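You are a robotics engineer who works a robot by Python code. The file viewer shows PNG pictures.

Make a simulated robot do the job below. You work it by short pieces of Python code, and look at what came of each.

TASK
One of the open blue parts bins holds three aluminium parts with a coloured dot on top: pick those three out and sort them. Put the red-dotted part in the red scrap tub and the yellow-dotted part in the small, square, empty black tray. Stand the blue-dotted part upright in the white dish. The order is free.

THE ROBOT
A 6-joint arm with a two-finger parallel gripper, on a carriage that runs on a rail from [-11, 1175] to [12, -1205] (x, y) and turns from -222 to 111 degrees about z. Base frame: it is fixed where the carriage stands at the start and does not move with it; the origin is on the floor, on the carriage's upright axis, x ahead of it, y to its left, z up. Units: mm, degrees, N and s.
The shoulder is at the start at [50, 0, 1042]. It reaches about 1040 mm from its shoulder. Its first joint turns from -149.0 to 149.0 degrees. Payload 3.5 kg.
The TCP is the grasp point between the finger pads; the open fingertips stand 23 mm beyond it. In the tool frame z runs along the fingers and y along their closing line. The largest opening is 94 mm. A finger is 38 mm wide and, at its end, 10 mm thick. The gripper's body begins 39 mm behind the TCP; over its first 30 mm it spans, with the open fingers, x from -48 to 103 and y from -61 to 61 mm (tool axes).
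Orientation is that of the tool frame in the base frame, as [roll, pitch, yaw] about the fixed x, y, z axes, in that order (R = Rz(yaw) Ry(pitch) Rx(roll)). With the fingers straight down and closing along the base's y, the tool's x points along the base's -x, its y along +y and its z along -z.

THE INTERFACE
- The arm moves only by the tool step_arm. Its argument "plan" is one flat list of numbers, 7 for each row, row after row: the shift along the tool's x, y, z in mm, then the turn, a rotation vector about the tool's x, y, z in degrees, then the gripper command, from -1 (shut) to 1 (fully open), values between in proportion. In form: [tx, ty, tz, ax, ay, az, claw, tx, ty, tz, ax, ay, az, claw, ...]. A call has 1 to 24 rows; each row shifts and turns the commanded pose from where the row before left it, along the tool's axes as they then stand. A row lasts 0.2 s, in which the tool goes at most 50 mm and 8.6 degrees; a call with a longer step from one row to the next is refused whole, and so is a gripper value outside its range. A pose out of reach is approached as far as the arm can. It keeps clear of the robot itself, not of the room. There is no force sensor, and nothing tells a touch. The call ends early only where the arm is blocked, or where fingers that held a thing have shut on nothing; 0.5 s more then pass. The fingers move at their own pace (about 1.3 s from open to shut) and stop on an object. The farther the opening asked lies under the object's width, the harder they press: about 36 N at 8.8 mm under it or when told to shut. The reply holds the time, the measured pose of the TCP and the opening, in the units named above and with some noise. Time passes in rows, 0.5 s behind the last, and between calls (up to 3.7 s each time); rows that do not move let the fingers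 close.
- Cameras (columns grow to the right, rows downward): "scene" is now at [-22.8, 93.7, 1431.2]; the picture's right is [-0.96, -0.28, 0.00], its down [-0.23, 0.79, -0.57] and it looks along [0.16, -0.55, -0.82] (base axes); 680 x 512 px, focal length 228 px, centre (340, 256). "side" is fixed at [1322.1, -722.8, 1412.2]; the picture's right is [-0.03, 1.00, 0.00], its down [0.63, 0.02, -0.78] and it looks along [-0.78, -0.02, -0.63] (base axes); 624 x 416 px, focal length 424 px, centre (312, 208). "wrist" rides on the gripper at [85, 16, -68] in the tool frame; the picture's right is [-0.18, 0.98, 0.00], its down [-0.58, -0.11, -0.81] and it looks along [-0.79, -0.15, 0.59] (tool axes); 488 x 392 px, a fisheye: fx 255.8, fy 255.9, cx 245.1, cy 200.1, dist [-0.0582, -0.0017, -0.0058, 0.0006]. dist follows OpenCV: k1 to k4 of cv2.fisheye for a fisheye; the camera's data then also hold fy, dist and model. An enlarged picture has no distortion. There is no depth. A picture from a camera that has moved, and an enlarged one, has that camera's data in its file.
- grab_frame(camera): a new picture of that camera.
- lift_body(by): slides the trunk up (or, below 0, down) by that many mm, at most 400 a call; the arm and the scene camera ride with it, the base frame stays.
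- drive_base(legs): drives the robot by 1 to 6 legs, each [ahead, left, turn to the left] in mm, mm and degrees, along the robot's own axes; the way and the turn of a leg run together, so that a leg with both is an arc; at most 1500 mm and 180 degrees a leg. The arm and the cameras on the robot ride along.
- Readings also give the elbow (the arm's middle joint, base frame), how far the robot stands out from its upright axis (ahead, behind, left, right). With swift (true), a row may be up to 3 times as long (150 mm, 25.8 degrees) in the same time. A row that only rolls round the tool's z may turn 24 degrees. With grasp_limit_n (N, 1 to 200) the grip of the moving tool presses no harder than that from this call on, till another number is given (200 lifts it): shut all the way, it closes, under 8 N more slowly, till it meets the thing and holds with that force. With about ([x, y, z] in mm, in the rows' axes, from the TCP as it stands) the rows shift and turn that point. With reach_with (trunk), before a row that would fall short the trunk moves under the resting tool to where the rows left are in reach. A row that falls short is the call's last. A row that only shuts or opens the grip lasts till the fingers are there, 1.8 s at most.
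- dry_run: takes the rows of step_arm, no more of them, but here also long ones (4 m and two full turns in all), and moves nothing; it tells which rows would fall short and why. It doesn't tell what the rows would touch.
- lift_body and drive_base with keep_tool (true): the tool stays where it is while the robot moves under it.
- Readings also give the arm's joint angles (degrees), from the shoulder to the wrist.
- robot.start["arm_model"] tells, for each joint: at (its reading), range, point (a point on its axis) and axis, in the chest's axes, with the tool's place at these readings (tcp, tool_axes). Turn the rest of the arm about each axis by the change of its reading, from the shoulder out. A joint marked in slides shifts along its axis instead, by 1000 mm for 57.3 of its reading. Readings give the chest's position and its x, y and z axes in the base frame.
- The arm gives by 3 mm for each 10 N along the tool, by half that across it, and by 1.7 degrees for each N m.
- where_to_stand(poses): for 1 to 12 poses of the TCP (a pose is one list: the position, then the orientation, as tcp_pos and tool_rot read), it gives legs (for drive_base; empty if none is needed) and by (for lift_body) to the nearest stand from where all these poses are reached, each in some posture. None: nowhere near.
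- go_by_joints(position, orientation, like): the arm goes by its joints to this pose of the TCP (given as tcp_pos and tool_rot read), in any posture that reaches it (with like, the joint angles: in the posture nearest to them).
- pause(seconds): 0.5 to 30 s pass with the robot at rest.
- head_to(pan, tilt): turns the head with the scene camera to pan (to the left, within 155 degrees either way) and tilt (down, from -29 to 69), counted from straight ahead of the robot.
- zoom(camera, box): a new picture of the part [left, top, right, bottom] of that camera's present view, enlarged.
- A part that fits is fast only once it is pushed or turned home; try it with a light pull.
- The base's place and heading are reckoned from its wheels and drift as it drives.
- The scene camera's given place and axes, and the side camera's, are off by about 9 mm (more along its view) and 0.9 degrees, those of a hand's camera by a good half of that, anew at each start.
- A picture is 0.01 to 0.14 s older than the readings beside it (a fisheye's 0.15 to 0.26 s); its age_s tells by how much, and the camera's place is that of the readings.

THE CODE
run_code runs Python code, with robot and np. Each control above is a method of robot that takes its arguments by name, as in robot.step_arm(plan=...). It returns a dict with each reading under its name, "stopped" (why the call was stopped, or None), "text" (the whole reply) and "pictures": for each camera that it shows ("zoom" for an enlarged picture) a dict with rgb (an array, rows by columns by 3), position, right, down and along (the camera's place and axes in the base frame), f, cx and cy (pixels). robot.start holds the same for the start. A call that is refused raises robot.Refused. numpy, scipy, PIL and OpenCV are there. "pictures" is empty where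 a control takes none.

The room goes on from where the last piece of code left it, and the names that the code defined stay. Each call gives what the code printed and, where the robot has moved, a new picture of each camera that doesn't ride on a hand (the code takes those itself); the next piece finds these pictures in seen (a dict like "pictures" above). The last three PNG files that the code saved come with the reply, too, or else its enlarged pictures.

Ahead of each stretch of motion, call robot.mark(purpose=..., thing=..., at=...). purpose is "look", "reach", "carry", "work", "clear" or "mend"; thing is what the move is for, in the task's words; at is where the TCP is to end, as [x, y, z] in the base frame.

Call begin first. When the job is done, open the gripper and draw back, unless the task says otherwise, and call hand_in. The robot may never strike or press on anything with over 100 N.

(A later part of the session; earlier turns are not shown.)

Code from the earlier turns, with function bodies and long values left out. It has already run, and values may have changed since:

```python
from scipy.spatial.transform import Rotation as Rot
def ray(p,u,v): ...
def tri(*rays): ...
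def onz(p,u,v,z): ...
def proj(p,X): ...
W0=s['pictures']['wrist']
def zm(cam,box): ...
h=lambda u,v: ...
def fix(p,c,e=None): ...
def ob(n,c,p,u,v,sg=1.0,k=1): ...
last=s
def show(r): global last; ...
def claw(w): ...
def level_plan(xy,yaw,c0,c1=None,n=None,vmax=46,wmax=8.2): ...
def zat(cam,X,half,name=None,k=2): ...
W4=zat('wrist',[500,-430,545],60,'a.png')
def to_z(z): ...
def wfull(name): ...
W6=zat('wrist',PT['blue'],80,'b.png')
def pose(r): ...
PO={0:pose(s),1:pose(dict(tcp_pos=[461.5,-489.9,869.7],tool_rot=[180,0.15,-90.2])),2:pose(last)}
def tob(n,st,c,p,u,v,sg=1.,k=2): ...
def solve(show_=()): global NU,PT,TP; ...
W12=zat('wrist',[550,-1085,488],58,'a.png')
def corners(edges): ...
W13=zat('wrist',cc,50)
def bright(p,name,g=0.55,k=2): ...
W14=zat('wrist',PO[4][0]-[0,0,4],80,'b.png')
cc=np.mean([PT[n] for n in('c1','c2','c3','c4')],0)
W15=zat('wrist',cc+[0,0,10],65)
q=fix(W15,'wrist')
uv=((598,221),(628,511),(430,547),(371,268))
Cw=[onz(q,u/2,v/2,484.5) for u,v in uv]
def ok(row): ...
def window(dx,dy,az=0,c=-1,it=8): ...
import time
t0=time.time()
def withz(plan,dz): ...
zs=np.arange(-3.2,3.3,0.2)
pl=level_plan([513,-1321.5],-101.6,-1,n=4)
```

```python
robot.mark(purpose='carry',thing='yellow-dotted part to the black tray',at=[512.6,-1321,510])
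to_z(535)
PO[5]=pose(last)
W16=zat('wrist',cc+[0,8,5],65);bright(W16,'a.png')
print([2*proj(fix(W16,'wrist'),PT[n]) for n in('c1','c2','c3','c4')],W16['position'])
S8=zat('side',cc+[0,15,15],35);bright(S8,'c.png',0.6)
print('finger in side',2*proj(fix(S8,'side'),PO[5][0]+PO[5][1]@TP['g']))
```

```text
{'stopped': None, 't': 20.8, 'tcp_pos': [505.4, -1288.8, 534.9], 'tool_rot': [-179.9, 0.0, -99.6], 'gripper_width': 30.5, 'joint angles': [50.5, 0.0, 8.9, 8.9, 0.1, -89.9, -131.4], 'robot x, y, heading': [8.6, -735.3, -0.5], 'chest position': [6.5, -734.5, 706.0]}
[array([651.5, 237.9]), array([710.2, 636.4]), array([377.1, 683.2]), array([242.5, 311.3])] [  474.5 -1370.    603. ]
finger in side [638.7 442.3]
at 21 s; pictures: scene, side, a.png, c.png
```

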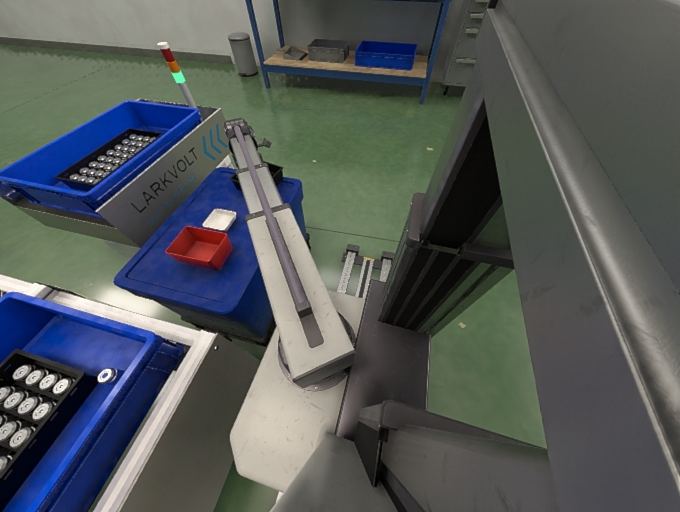

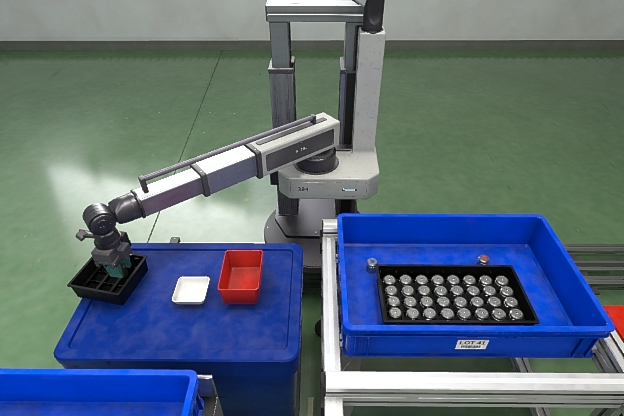

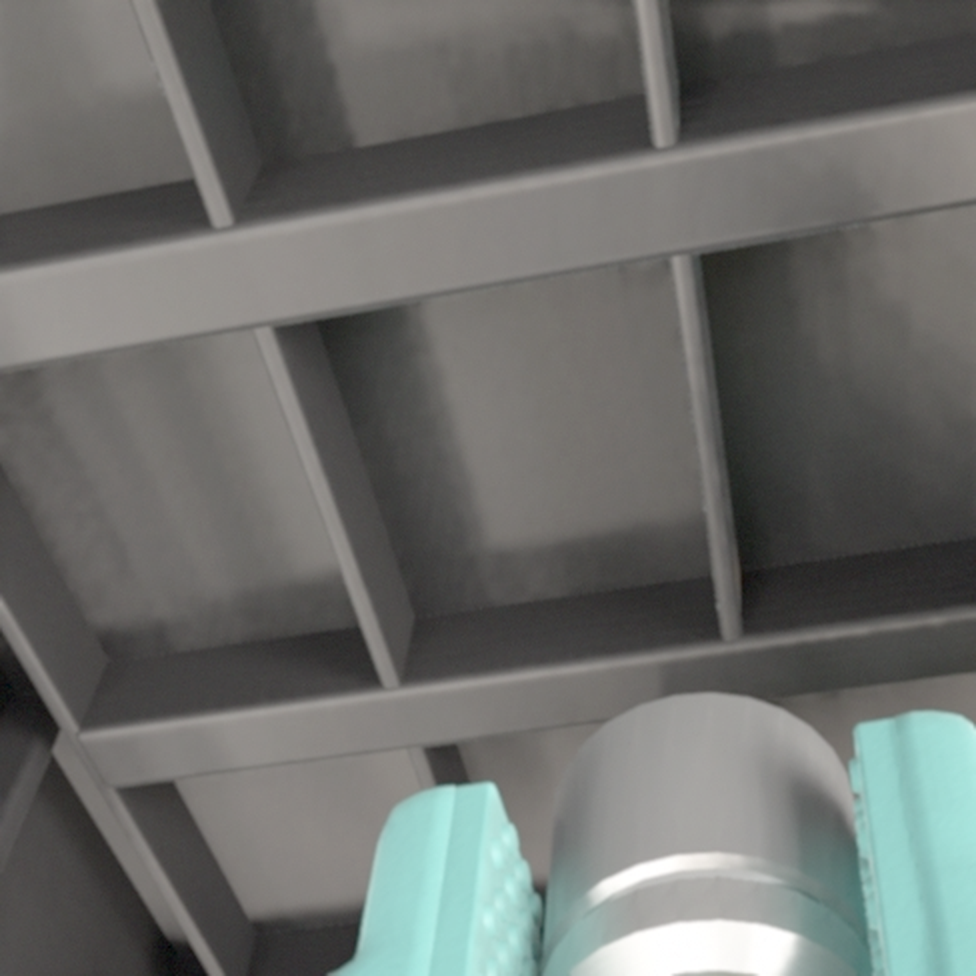

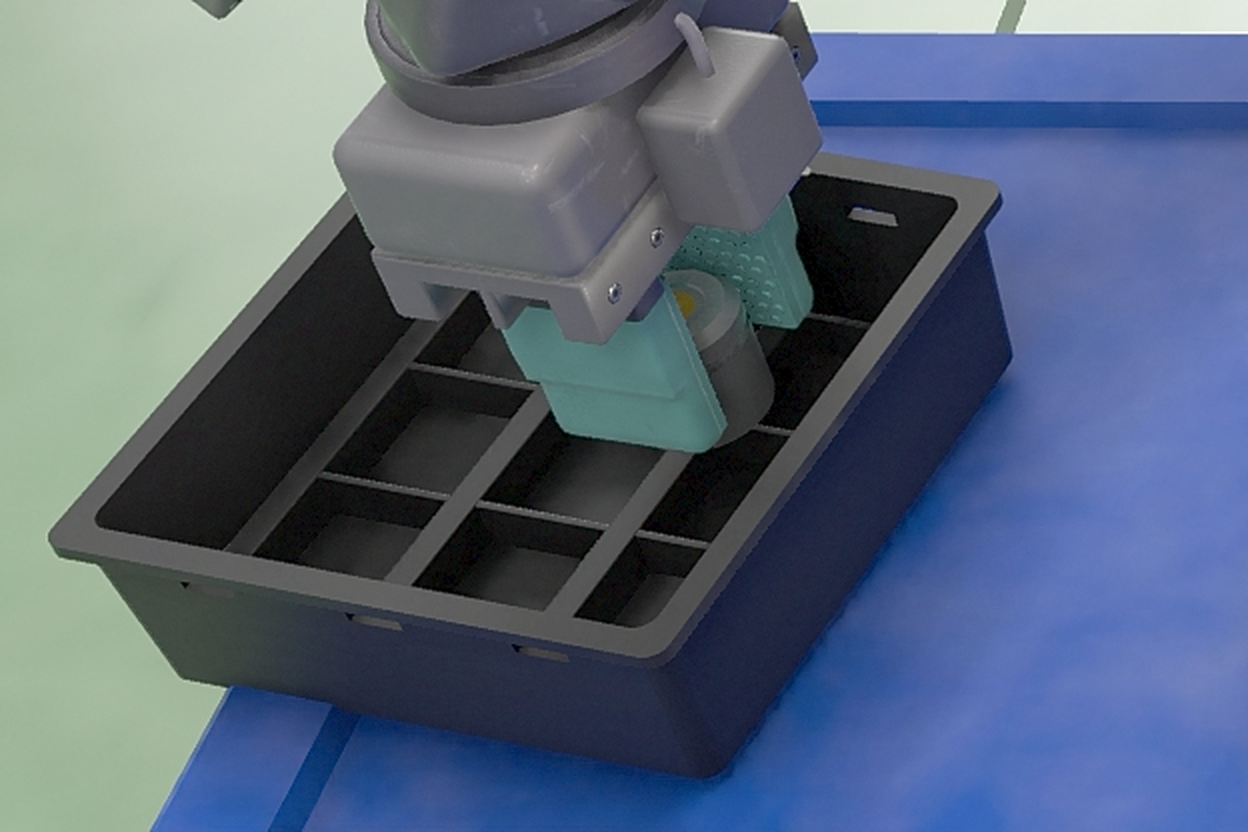

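```python
uv=((670,257),(721,641),(401,686),(273,327))
for n,c in zip(('c1','c2','c3','c4'),uv):ob(n,'wrist',W16,*c,2,2)
for n,c in zip(('c1','c2','c3','c4'),((598,221),(628,511),(430,547),(371,268))):ob(n,'wrist',W15,*c,2,2)
tob('g',5,'side',S8,632,443,1.5)
solve(('c1','c2','c3','c4','d1','u1','yel','blue2'))
# nominal mount in the tool frame
pp=[(W0,0),(W4,1),(W6,2),(W12,3),(W13,4),(W16,5)]
mp=[PO[i][1].T@(p['position']-PO[i][0]) for p,i in pp];print(np.array(mp),np.mean(mp,0))
MR=Rot.from_matrix([PO[i][1].T@np.array([p['right'],p['down'],p['along']]).T for p,i in pp]).mean().as_matrix()
def intool(p):
    q=dict(p);q['position']=np.array([85,16,-68.]);q['right'],q['down'],q['along']=MR.T;return fix(q,'wrist')
q=intool(W16)
for zt in (49,50,51,52,53):
    Ct=[onz(q,u/2,v/2,zt) for u,v in uv];print(zt,np.mean(Ct,0),[np.linalg.norm(Ct[i]-Ct[i-1]).round(1).item() for i in range(4)],[2*proj(q,Ct[2]+[0,0,hh]) for hh in(13,15)])
print('dot',[onz(intool(W14),506/2,525/2,z) for z in(2,3.5)])
a=np.linspace(0,2*np.pi,180)
for x,zb in((-1,38.5),(0,37),(0,38.5),(0,40)):
    A=np.array([2*proj(intool(W14),[x+15*np.cos(t),15*np.sin(t),zb]) for t in a]);print(x,zb,A[A[:,1].argmin()])
print([2*proj(intool(W14),v) for v in([18.3,-15.8,21.8],[18.3,15.8,21.8])])
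cc=np.mean([PT[n] for n in('c1','c2','c3','c4')],0);print(cc,PO[5][1].T@(cc-PO[5][0]))
```

```text
side [1.19, -0.04, -6.27, -0.17, 0.21, 0.47]
scene [2.3, 5.9, 2.0, -0.69, 0.29, 0.74]
wrist [-2.33, 4.49, -8.95, 0.1, 0.53, 0.33]
c1 [  491.8 -1334.3   484.3] [0.6 0.6 1. ]
c2 [  499.2 -1299.8   484.3] [0.6 0.7 1. ]
c3 [  533.  -1306.7   484.3] [0.7 0.6 1. ]
c4 [  525.6 -1341.2   484.3] [0.7 0.6 1. ]
d1 [  503.9 -1128.5   487.5] [0.8 0.7 1. ]
u1 [ 443.7 -996.3  537. ] [1.  1.2 1.1]
yel [ 468.4 -370.3  541.9] [0.6 0.5 0.8]
blue2 [ 487.2 -570.6  542.4] [0.7 0.5 0.8]
big [] cost 57.6
[[ 85.2  14.3 -67. ]
 [ 86.5  16.2 -68. ]
 [ 86.   15.7 -68.5]
 [ 85.4  15.8 -67.6]
 [ 85.2  16.3 -68. ]
 [ 85.2  16.8 -68.1]] [ 85.6  15.8 -67.9]
49 [ 29.2 -11.1  49. ] [33.6, 34.4, 33.4, 34.3] [array([414.5, 615.8]), array([416.4, 605.6])]
50 [ 28.7 -11.3  50. ] [33.9, 34.7, 33.7, 34.6] [array([414.4, 616.3]), array([416.3, 606.2])]
51 [ 28.3 -11.5  51. ] [34.2, 35.0, 34.0, 34.9] [array([414.3, 616.8]), array([416.2, 606.8])]
52 [ 27.8 -11.7  52. ] [34.4, 35.3, 34.2, 35.2] [array([414.2, 617.3]), array([416.1, 607.4])]
53 [ 27.3 -11.9  53. ] [34.7, 35.5, 34.5, 35.4] [array([414.1, 617.8]), array([416., 608.])]
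dot [array([0.8, 1.1, 2. ]), array([-0.9,  0.8,  3.5])]
-1 38.5 [491. 139.]
0 37 [489.3 139.1]
0 38.5 [489.1 129.6]
0 40 [488.9 120.2]
[array([273.1, 243.7]), array([641.3, 184.1])]
[  512.4 -1320.5   484.3] [ 30.1 -12.1  50.6]
at 21 s; pictures: none, as the robot has not moved
```

```python
def rel(dx,dy,c,ws=(.18,.32,.32,.18)): return [float(v) for w in ws for v in(dx*w,dy*w,0,0,0,0,c)]
aim=PO[5][0]+PO[5][1]@[30,-12.2,0];print(aim)
show(robot.step_arm(plan=rel(30,-12.2,-1)));print([l for l in last['text'].split('\n') if 'reach' in l])
PO[6]=pose(last)
W17=zat('wrist',cc+[0,0,8],65);bright(W17,'a.png')
q=intool(W17)
Ct=np.array([onz(intool(W16),u/2,v/2,50.7) for u,v in uv]);print([2*proj(q,c-[30,-12.2,0]) for c in Ct])
S9=zat('side',cc+[0,0,15],35);bright(S9,'c.png',0.6)
```

```text
[  512.4 -1320.4   534.9]
{'stopped': None, 't': 21.9, 'tcp_pos': [510.2, -1321.0, 535.9], 'tool_rot': [-179.9, 0.0, -99.6], 'gripper_width': 30.5, 'joint angles': [51.6, 0.0, 9.8, 9.8, 0.1, -89.9, -132.5], 'robot x, y, heading': [8.6, -735.3, -0.5], 'chest position': [7.2, -735.2, 707.4]}
[]
[array([673.6, 312.9]), array([689. , 640.7]), array([357.4, 681.1]), array([273.6, 371.9])]
at 22 s; pictures: scene, side, a.png, c.png
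```

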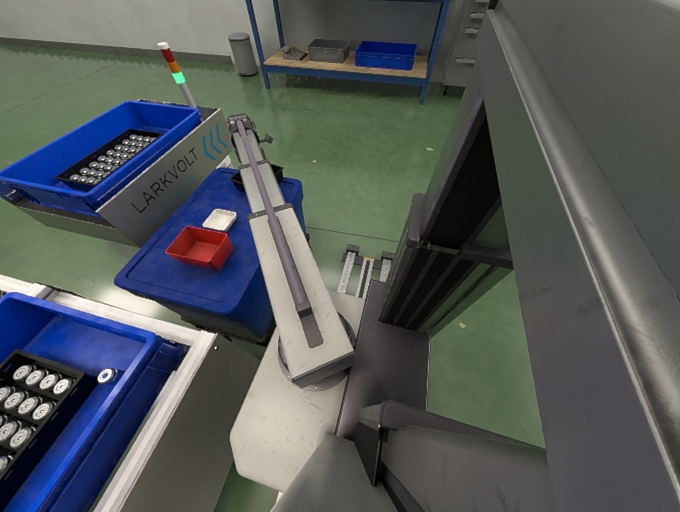

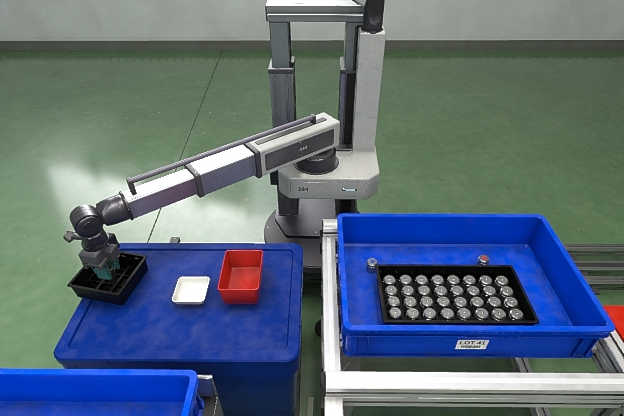

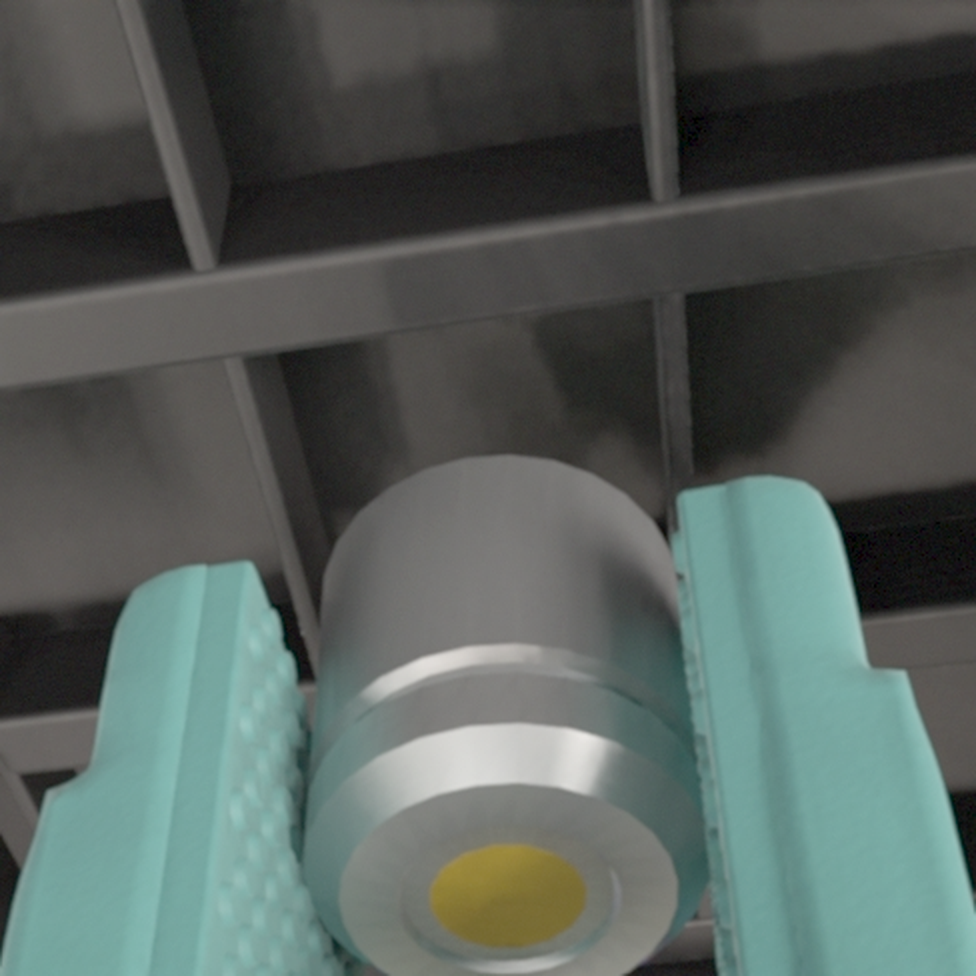

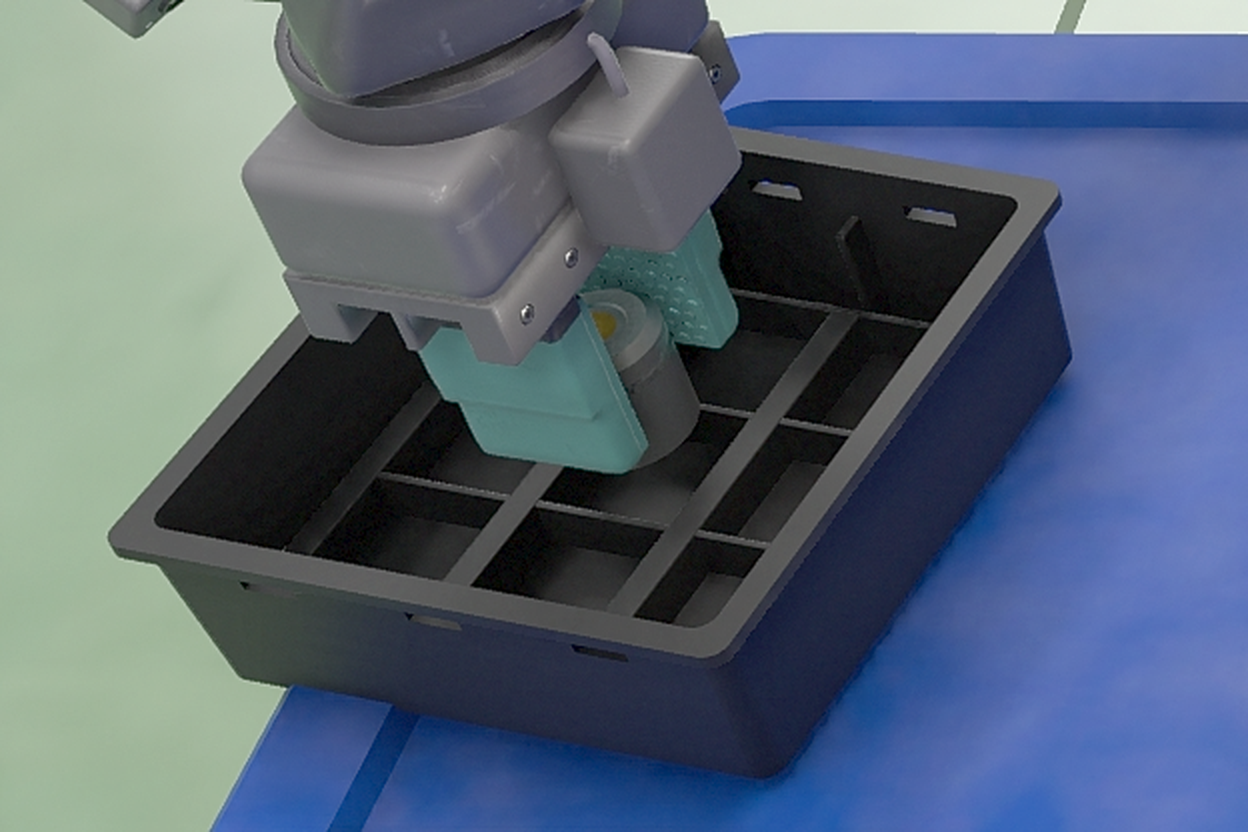

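```python
zb=535+43
d=onz(fix(S9,'side'),527/2,314/2,zb)-onz(fix(S8,'side'),615/2,292.5/2,zb);print('moved',d,PO[5][1].T@d,S9['age_s'],W17['age_s'])
q=intool(W17);a=[onz(q,u/2,v/2,50.7) for u,v in((654,297),(242,357))];print('wrist moved',Ct[0]-a[0],Ct[3]-a[1])
print('pocket',Ct.mean(0)-(Ct[0]-a[0]+Ct[3]-a[1])/2,'dot',onz(q,507/2,895/2,3.5))
print(PO[5][1].T@(W17['position']-W16['position']))
```

```text
moved [  7.1 -30.9  -0. ] [ 29.3 -12.2   0. ] 0.084 0.183
wrist moved [ 28.3 -10.7   0. ] [ 28.2 -10.    0. ]
pocket [ 0.2 -1.1 50.7] dot [-0.8  0.7  3.5]
[ 30.6 -12.8  -1.6]
at 22 s; pictures: none, as the robot has not moved
```

```python
show(robot.lift_body(by=-25))
W18=zat('wrist',np.array(last['tcp_pos'])-[0,0,22],85);bright(W18,'a.png')
q=intool(W18);print([2*proj(q,c-[30,-12.2,25]) for c in Ct],2*proj(q,[-.8,.7,3.5]))
S10=zat('side',cc+[0,0,15],35);bright(S10,'c.png',0.6)
print(2*proj(fix(S10,'side'),onz(fix(S9,'side'),527/2,314/2,zb)-[0,0,25]))
```

```text
{'stopped': None, 't': 22.7, 'tcp_pos': [511.4, -1319.8, 510.9], 'tool_rot': [-179.9, -0.1, -99.6], 'gripper_width': 30.5, 'joint angles': [51.6, 0.0, 9.8, 9.8, 0.0, -89.9, -132.5], 'robot x, y, heading': [8.6, -735.3, -0.5], 'chest position': [6.8, -733.8, 681.3]}
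[array([630.5, 379.6]), array([639.5, 627.8]), array([361.9, 658.1]), array([288.8, 425.4])] [482.6 683.1]
[561.4 388.9]
at 23 s; pictures: scene, side, a.png, c.png
```

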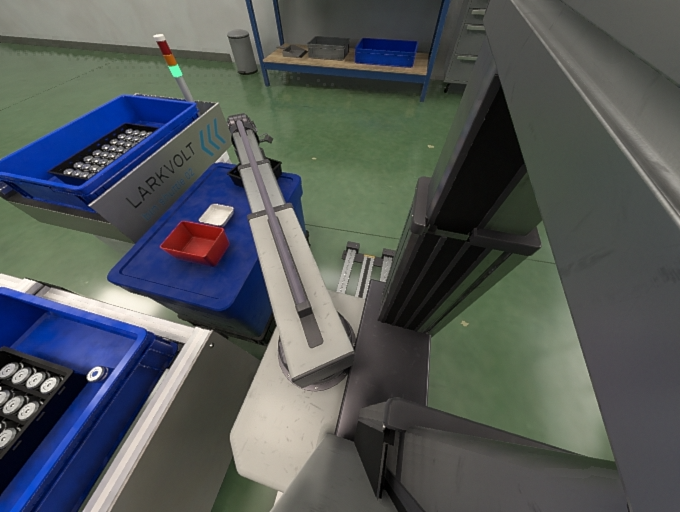

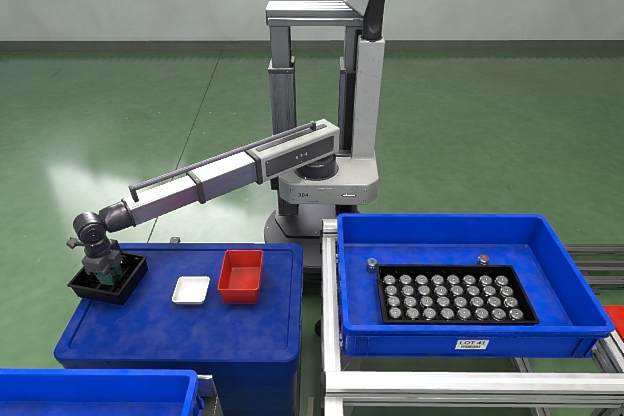

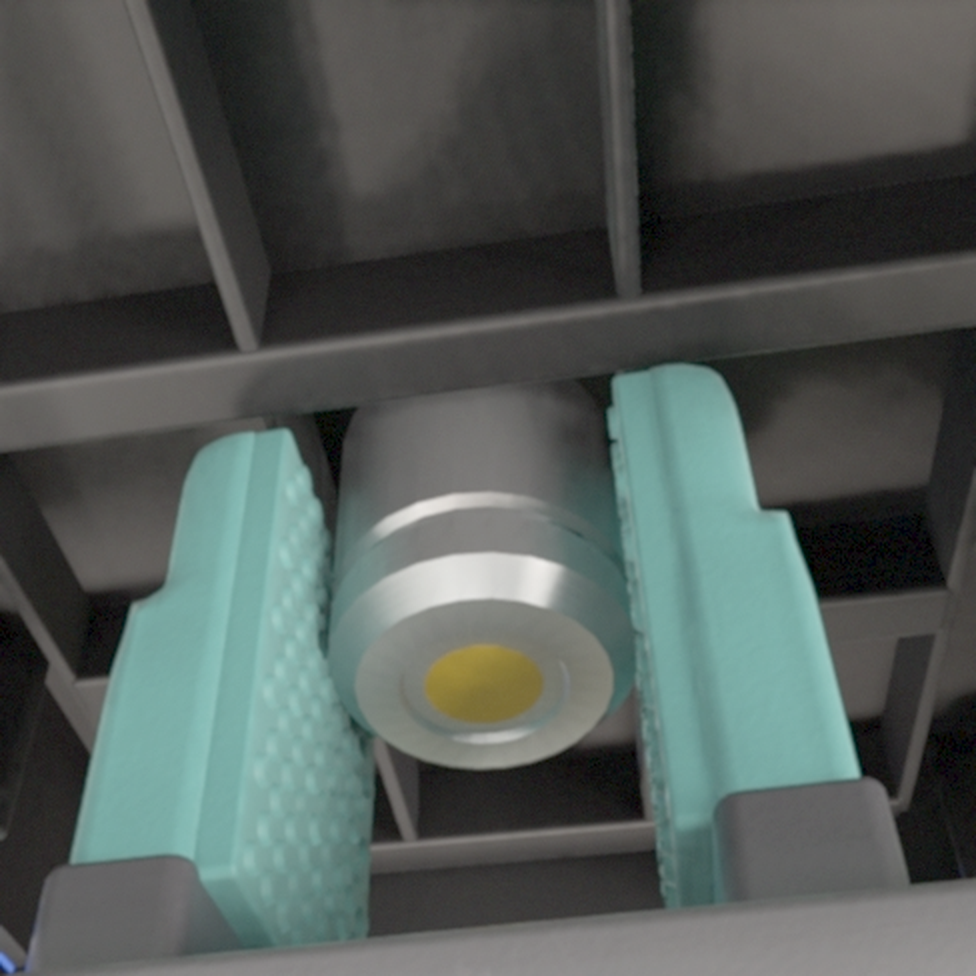

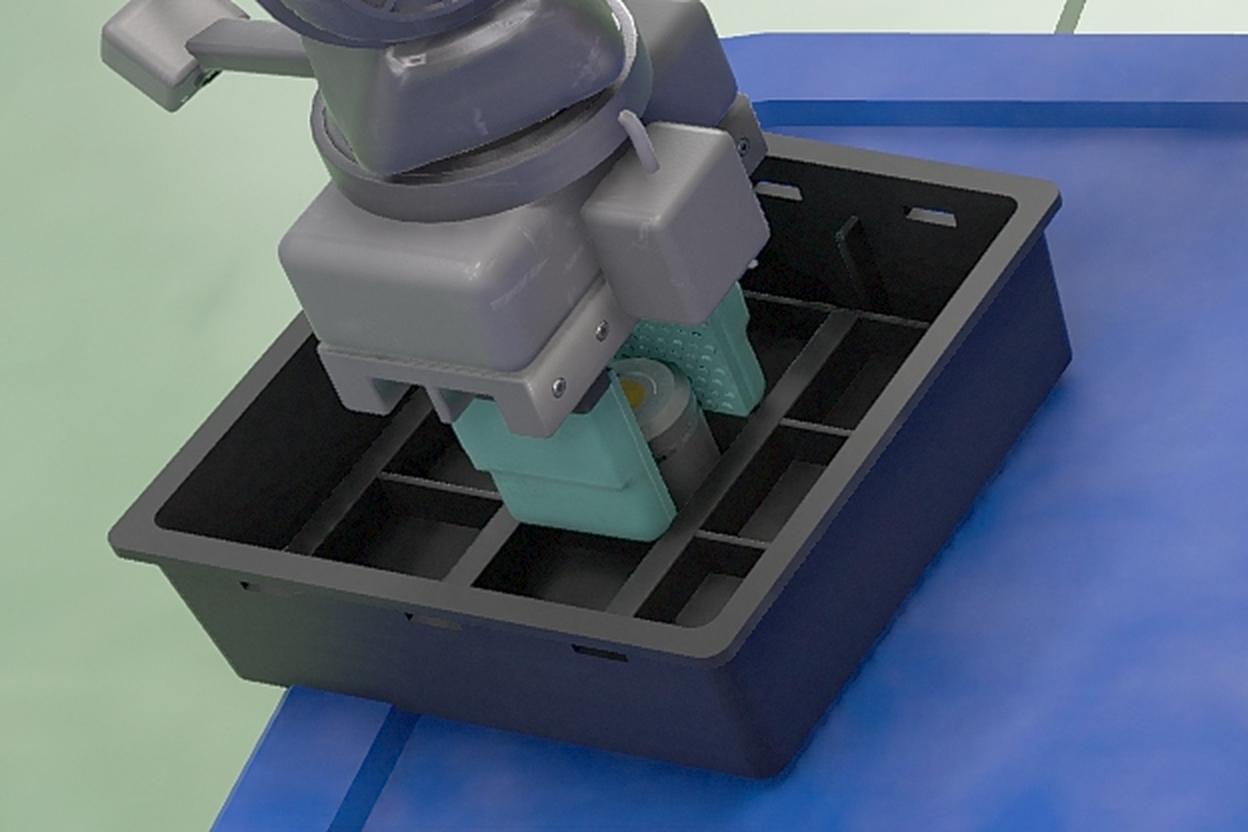

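```python
robot.mark(purpose='clear',thing='yellow-dotted part',at=[512,-1320,675])
show(robot.step_arm(plan=[0,0,0,0,0,0,claw(54)]))
if last['gripper_width']>45: to_z(675)
W19=zat('wrist',cc+[0,0,15],60);bright(W19,'a.png')
S11=zat('side',PT['blue2'],35,'c.png');print(2*proj(fix(S11,'side'),PT['blue2']))
plan=level_plan(PT['blue2'][:2],7,claw(54),vmax=44)
def firstz(plan,dz):
    a=list(plan);a[2]+=float(dz);return a
print(len(plan)//7,robot.dry_run(plan=plan)['text'])
zs=np.arange(-3,3.1,0.25)
print(''.join('.' if ok(withz(plan,z)) else 'X' for z in zs));print(''.join('.' if ok(firstz(plan,z)) else 'X' for z in zs))
```

```text
{'stopped': None, 't': 23.5, 'tcp_pos': [511.4, -1319.7, 510.9], 'tool_rot': [-180.0, -0.1, -99.6], 'gripper_width': 54.1, 'joint angles': [51.6, 0.0, 9.8, 9.8, 0.0, -90.0, -132.5], 'robot x, y, heading': [8.6, -735.3, -0.5], 'chest position': [7.1, -734.0, 681.8]}
{'stopped': None, 't': 25.8, 'tcp_pos': [512.5, -1320.4, 674.7], 'tool_rot': [-179.9, 0.0, -99.6], 'gripper_width': 54.1, 'joint angles': [51.6, 0.0, 9.7, 9.7, 0.0, -89.9, -132.5], 'robot x, y, heading': [8.6, -735.3, -0.5], 'chest position': [7.0, -736.0, 846.3]}
[635.1 421.7]
20 would fall short: row 14 (row 14: the arm can't take that pose from this posture; short by 41.0 mm and 6.0 degrees; no clear posture reaches the last pose from here; with reach_with the robot looks for a place from which the rows are in reach)
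XXXXXXXXXXXXXXXXXXXXXXXXX
XXXXXXXXXXXXXXXXXXXXXXXXX
at 26 s; pictures: scene, side, a.png, c.png
```

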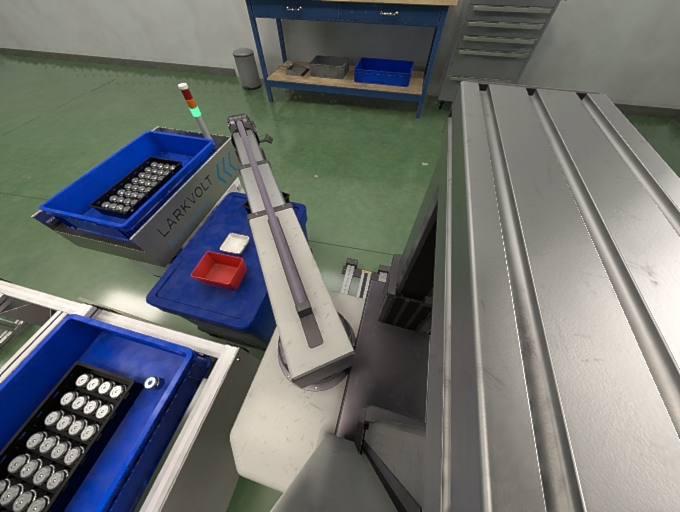

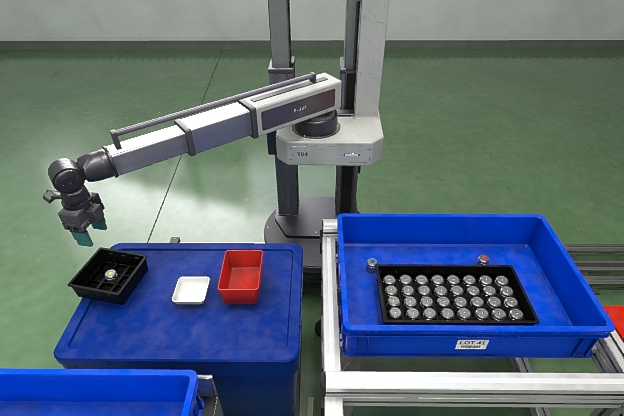

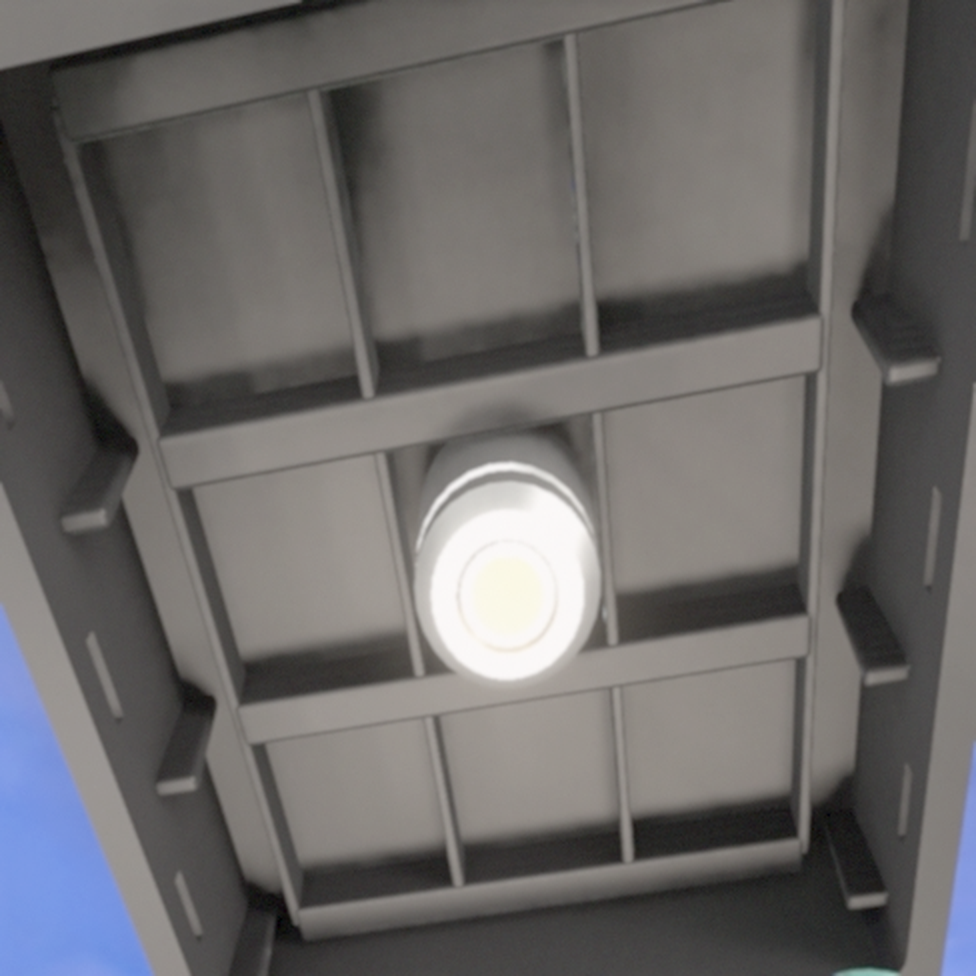

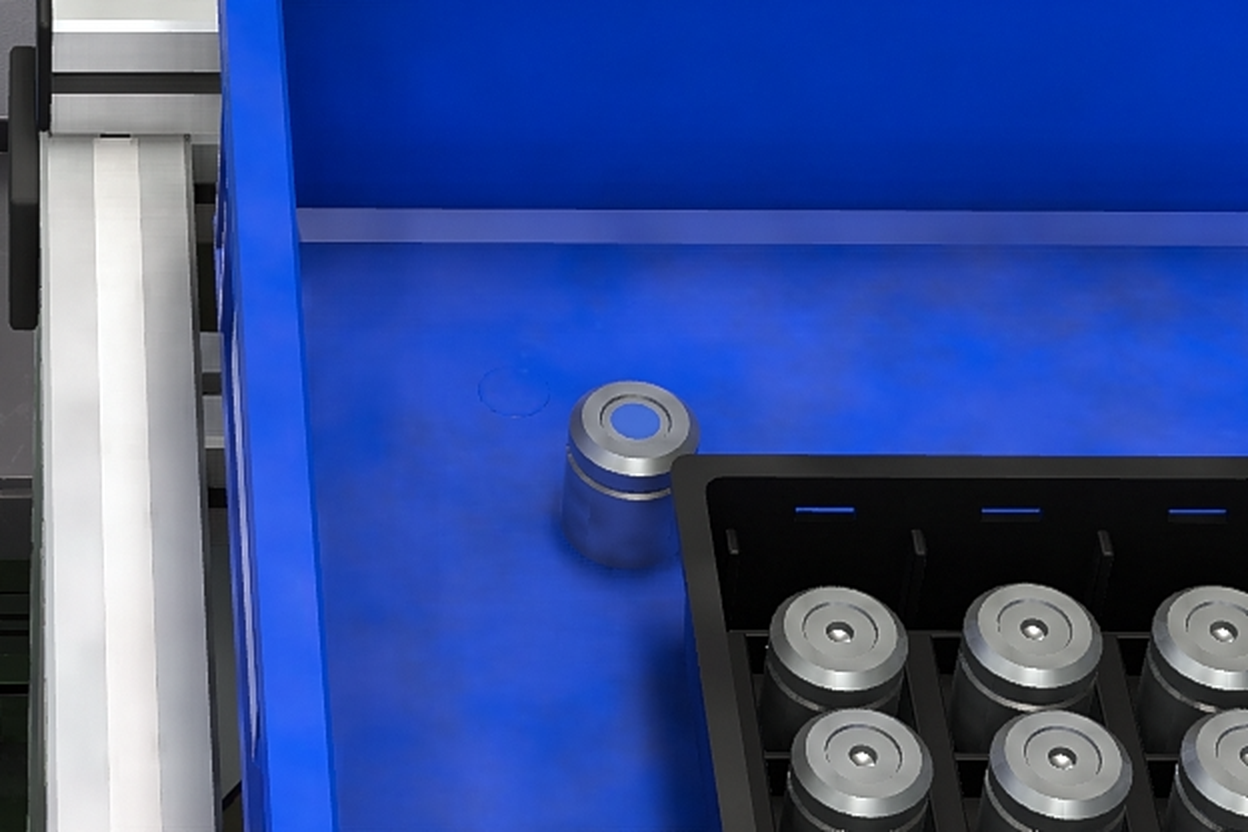

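```python
def dr(plan):
    t=robot.dry_run(plan=[float(v) for v in plan])['text'];return 'ok' if 'every row' in t else t[18:125]
for z in(-6,-4,-3,-2,-1,0,1,2,3,4,6):print(z,dr(withz(plan,z)))
print('no turn',dr(level_plan(PT['blue2'][:2],None,claw(54))))
print('to -20',dr(level_plan(PT['blue2'][:2],-20,claw(54))))
print('x 560',dr(level_plan([560,-570],0,claw(54))))
print(robot.where_to_stand(poses=[[487,-570,674.5,180,0,7]])['text'])
```

```text
-6 row 10, 13, 16 (row 10: the arm can't take that pose from this posture; short by 34.0 mm and 5.0 degrees; n
-4 row 11, 14 (row 11: the arm can't take that pose from this posture; short by 22.0 mm and 3.0 degrees; no cl
-3 row 11, 14 (row 11: the arm can't take that pose from this posture; short by 11.0 mm and 2.0 degrees; no cl
-2 row 13, 16 (row 13: the arm can't take that pose from this posture; short by 44.0 mm and 6.0 degrees; no cl
-1 row 13, 16 (row 13: the arm can't take that pose from this posture; short by 44.0 mm and 6.0 degrees; no cl
0 row 14 (row 14: the arm can't take that pose from this posture; short by 41.0 mm and 6.0 degrees; no clear 
1 row 14 (row 14: the arm can't take that pose from this posture; short by 21.0 mm and 3.0 degrees; another p
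2 row 14 (row 14: the arm can't take that pose from this posture; short by 21.0 mm and 3.0 degrees; another p
3 row 16, 20 (row 16: the arm can't take that pose from this posture; short by 22.0 mm and 3.0 degrees; anoth
4 row 16, 20 (row 16: the arm can't take that pose from this posture; short by 11.0 mm and 2.0 degrees; anoth
6 row 6, 14 (row 6: the arm can't take that pose from this posture; short by 43.0 mm and 6.0 degrees; no clea
no turn row 13, 16 (row 13: the arm can't take that pose from this posture; short by 12.0 mm and 0.0 degrees; no cl
to -20 row 13, 16 (row 13: the arm can't take that pose from this posture; short by 12.0 mm and 1.0 degrees; no cl
x 560 row 13, 16 (row 13: the arm can't take that pose from this posture; short by 12.0 mm and 2.0 degrees; no cl
legs: []
by: 0.0
at 26 s; pictures: scene, side
```

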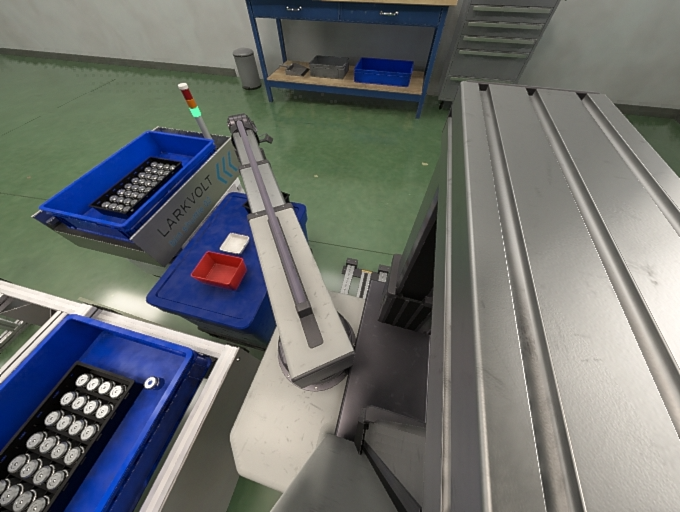

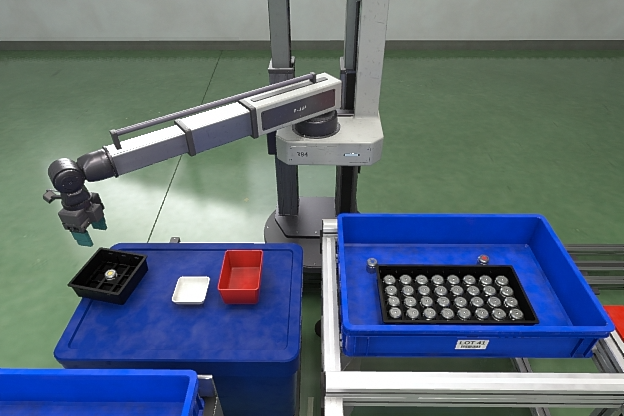

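```python
def centre(plan,verbose=True,step=0.75):
    a=np.array(plan).reshape(-1,7);zs=np.arange(-3.75,3.76,step)
    for k in range(len(a)):
        good=[]
        for z in zs:
            b=a[:k+1].copy();b[k,2]+=z;good.append(ok(b.ravel()))
        g=np.array(good)
        if g.any(): a[k,2]+=zs[g].mean()
        if verbose: print(k+1,''.join('.' if v else 'X' for v in g),round(a[:k+1,2].sum(),2))
    return a.ravel().tolist()
t0=time.time();plan2=centre(plan);print(dr(plan2),time.time()-t0)
```

```text
1 XXX......XX 0.38
2 XX.......XX 0.38
3 X.......XXX -0.38
4 XXX......XX 0.0
5 X......XXXX -1.12
6 XX.......XX -1.12
7 XXX.......X -0.38
8 XXX.......X 0.38
9 X.......XXX -0.38
10 XXX.......X 0.38
11 XX.......XX 0.38
12 XXX.......X 1.12
13 XXXX......X 2.25
14 XXXXX...... 4.12
15 XX......XXX 3.75
16 XXXXX...... 5.62
17 X.......XXX 4.88
18 XX.......XX 4.88
19 XX......XXX 4.5
20 X.......XXX 3.75
ok 50.76761221885681
at 26 s; pictures: scene, side
```

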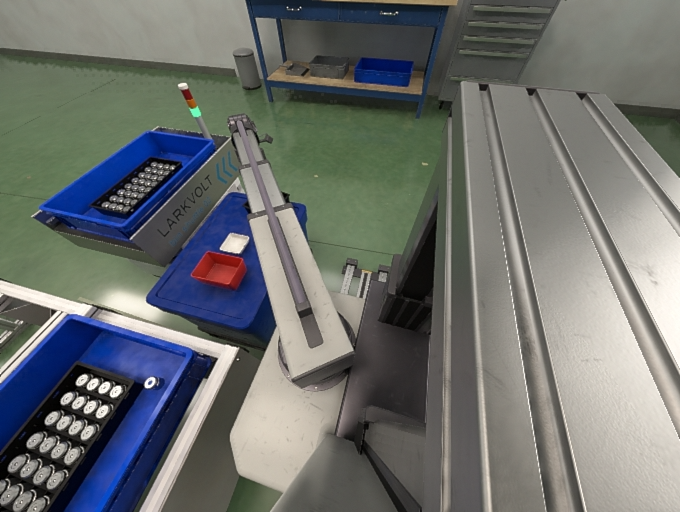

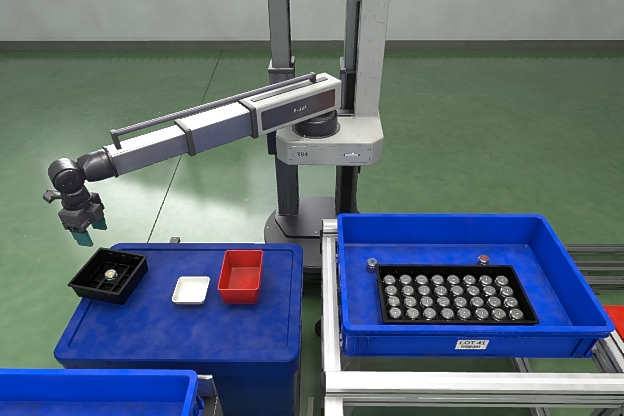

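```python
def like(xy,yaw):
    hd=last['robot x, y, heading'][2];sh=np.array(last['chest position'][:2])+50*np.array([np.cos(np.radians(hd)),np.sin(np.radians(hd))])
    d=np.array(xy)-sh;j1=hd-np.degrees(np.arctan2(d[1],d[0]));sl=(np.linalg.norm(d)-400.2)/2*0.0573
    j7=(180+hd-yaw-j1+180)%360-180
    return [float(v) for v in(j1,0,sl,sl,0,-90,j7)]
def swing(xy,yaw):
    z=(last['chest position'][2]-172+last['tcp_pos'][2])/2;L=like(xy,yaw);print(np.array(L))
    show(robot.go_by_joints(position=[float(xy[0]),float(xy[1]),float(z)],orientation=[180,0,float(yaw)],like=L))
robot.mark(purpose='reach',thing='blue-dotted part',at=[487.2,-570.6,544])
swing(PT['blue2'][:2],7)
W20=zat('wrist',PT['blue2']+[0,0,0],60,'a.png');print(2*proj(fix(W20,'wrist'),PT['blue2']))
S12=zat('side',PT['blue2']+[0,0,70],50,'c.png');print(2*proj(fix(S12,'side'),PT['blue2']))
```

```text
[ -21.6    0.     1.7    1.7    0.   -90.  -165.9]
{'stopped': None, 't': 28.9, 'tcp_pos': [486.7, -570.2, 675.4], 'tool_rot': [179.9, 0.2, 7.0], 'gripper_width': 54.1, 'joint angles': [-21.7, 0.0, 1.7, 1.7, -0.1, -90.2, -165.9], 'robot x, y, heading': [8.6, -735.3, -0.5], 'chest position': [7.0, -736.0, 845.8]}
[487.8 599.8]
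[611.  569.8]
at 29 s; pictures: scene, side, a.png, c.png
```

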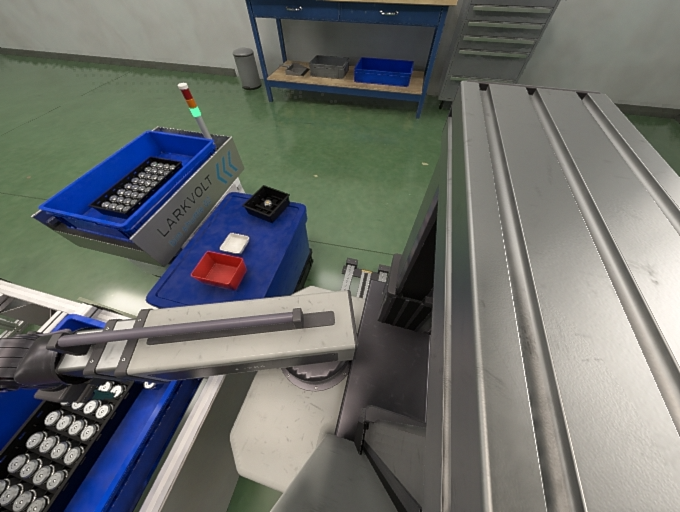

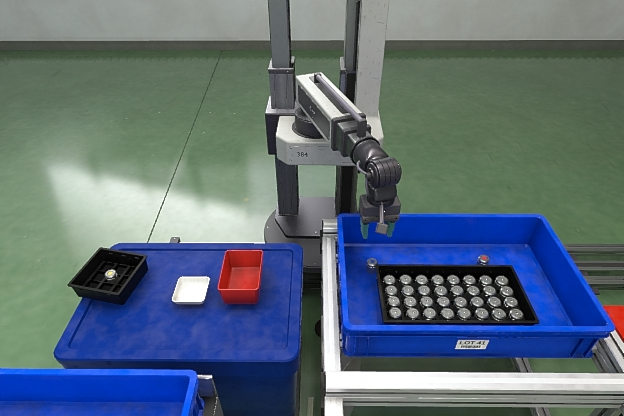

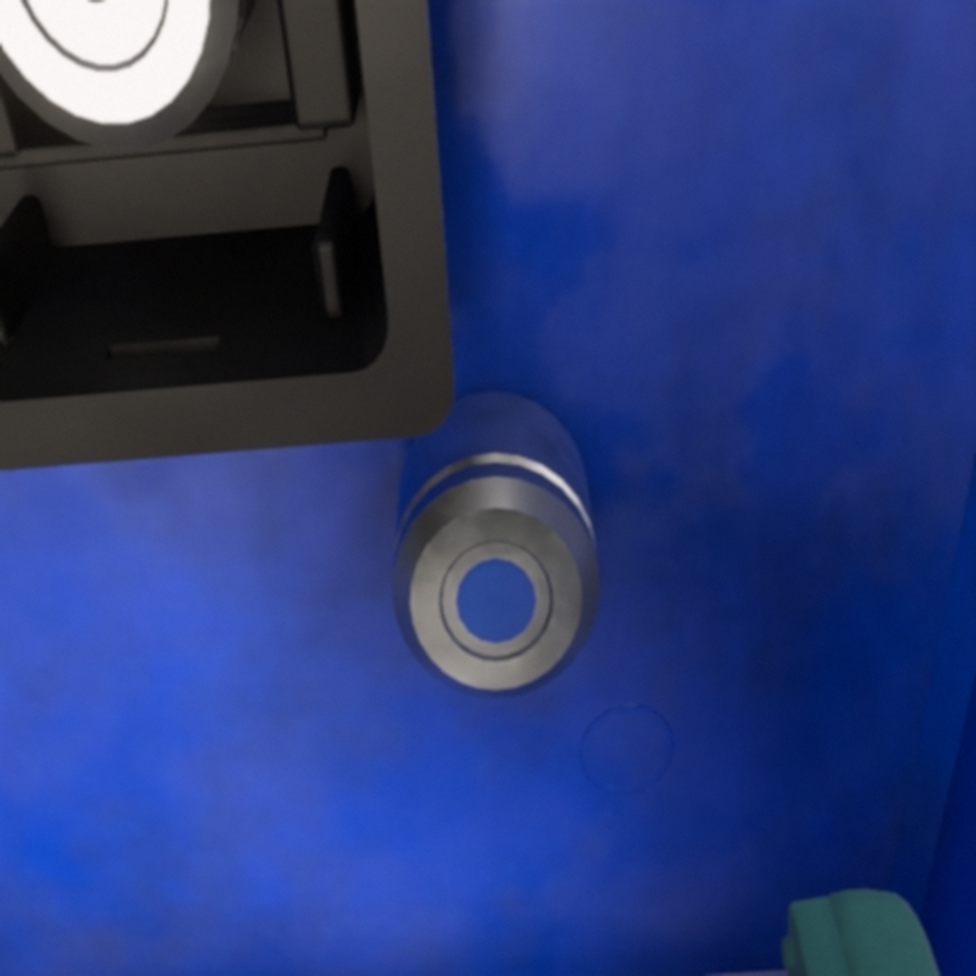

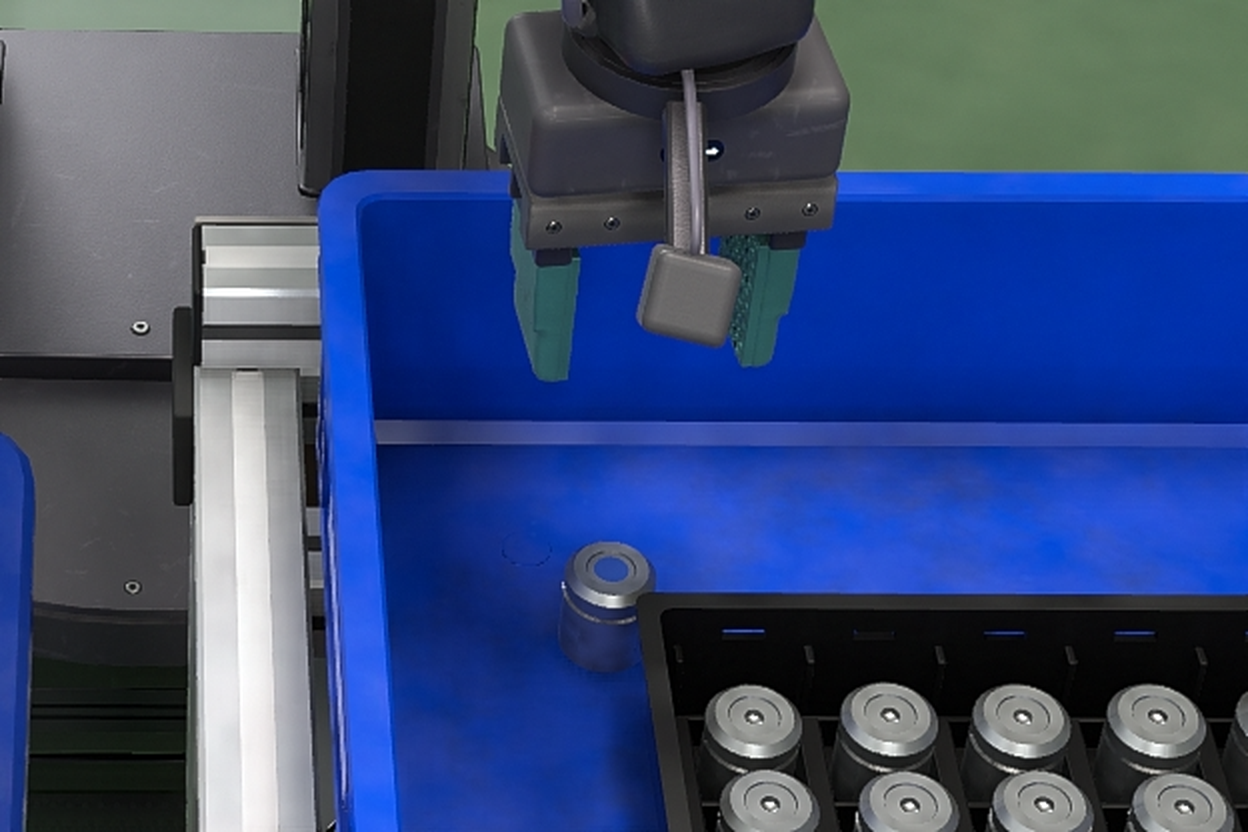

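```python
Zj=zat('scene',[535,-1020,490],36,'b.png')
robot.mark(purpose='reach',thing='blue-dotted part',at=[487.2,-570.6,543])
to_z(544)
W21=zat('wrist',PT['blue2']-[0,0,8],85,'a.png');print(2*proj(intool(W21),[-.5,.8,1.5]))
S13=zat('side',PT['blue2']+[0,0,20],35,'c.png')
```

```text
{'stopped': None, 't': 30.8, 'tcp_pos': [487.9, -569.7, 542.5], 'tool_rot': [180.0, 0.2, 6.9], 'gripper_width': 54.1, 'joint angles': [-21.6, 0.0, 1.8, 1.8, 0.0, -90.2, -165.9], 'robot x, y, heading': [8.6, -735.2, -0.5], 'chest position': [6.6, -735.3, 713.5]}
[491.  570.4]
at 31 s; pictures: scene, side, b.png, a.png, c.png
```

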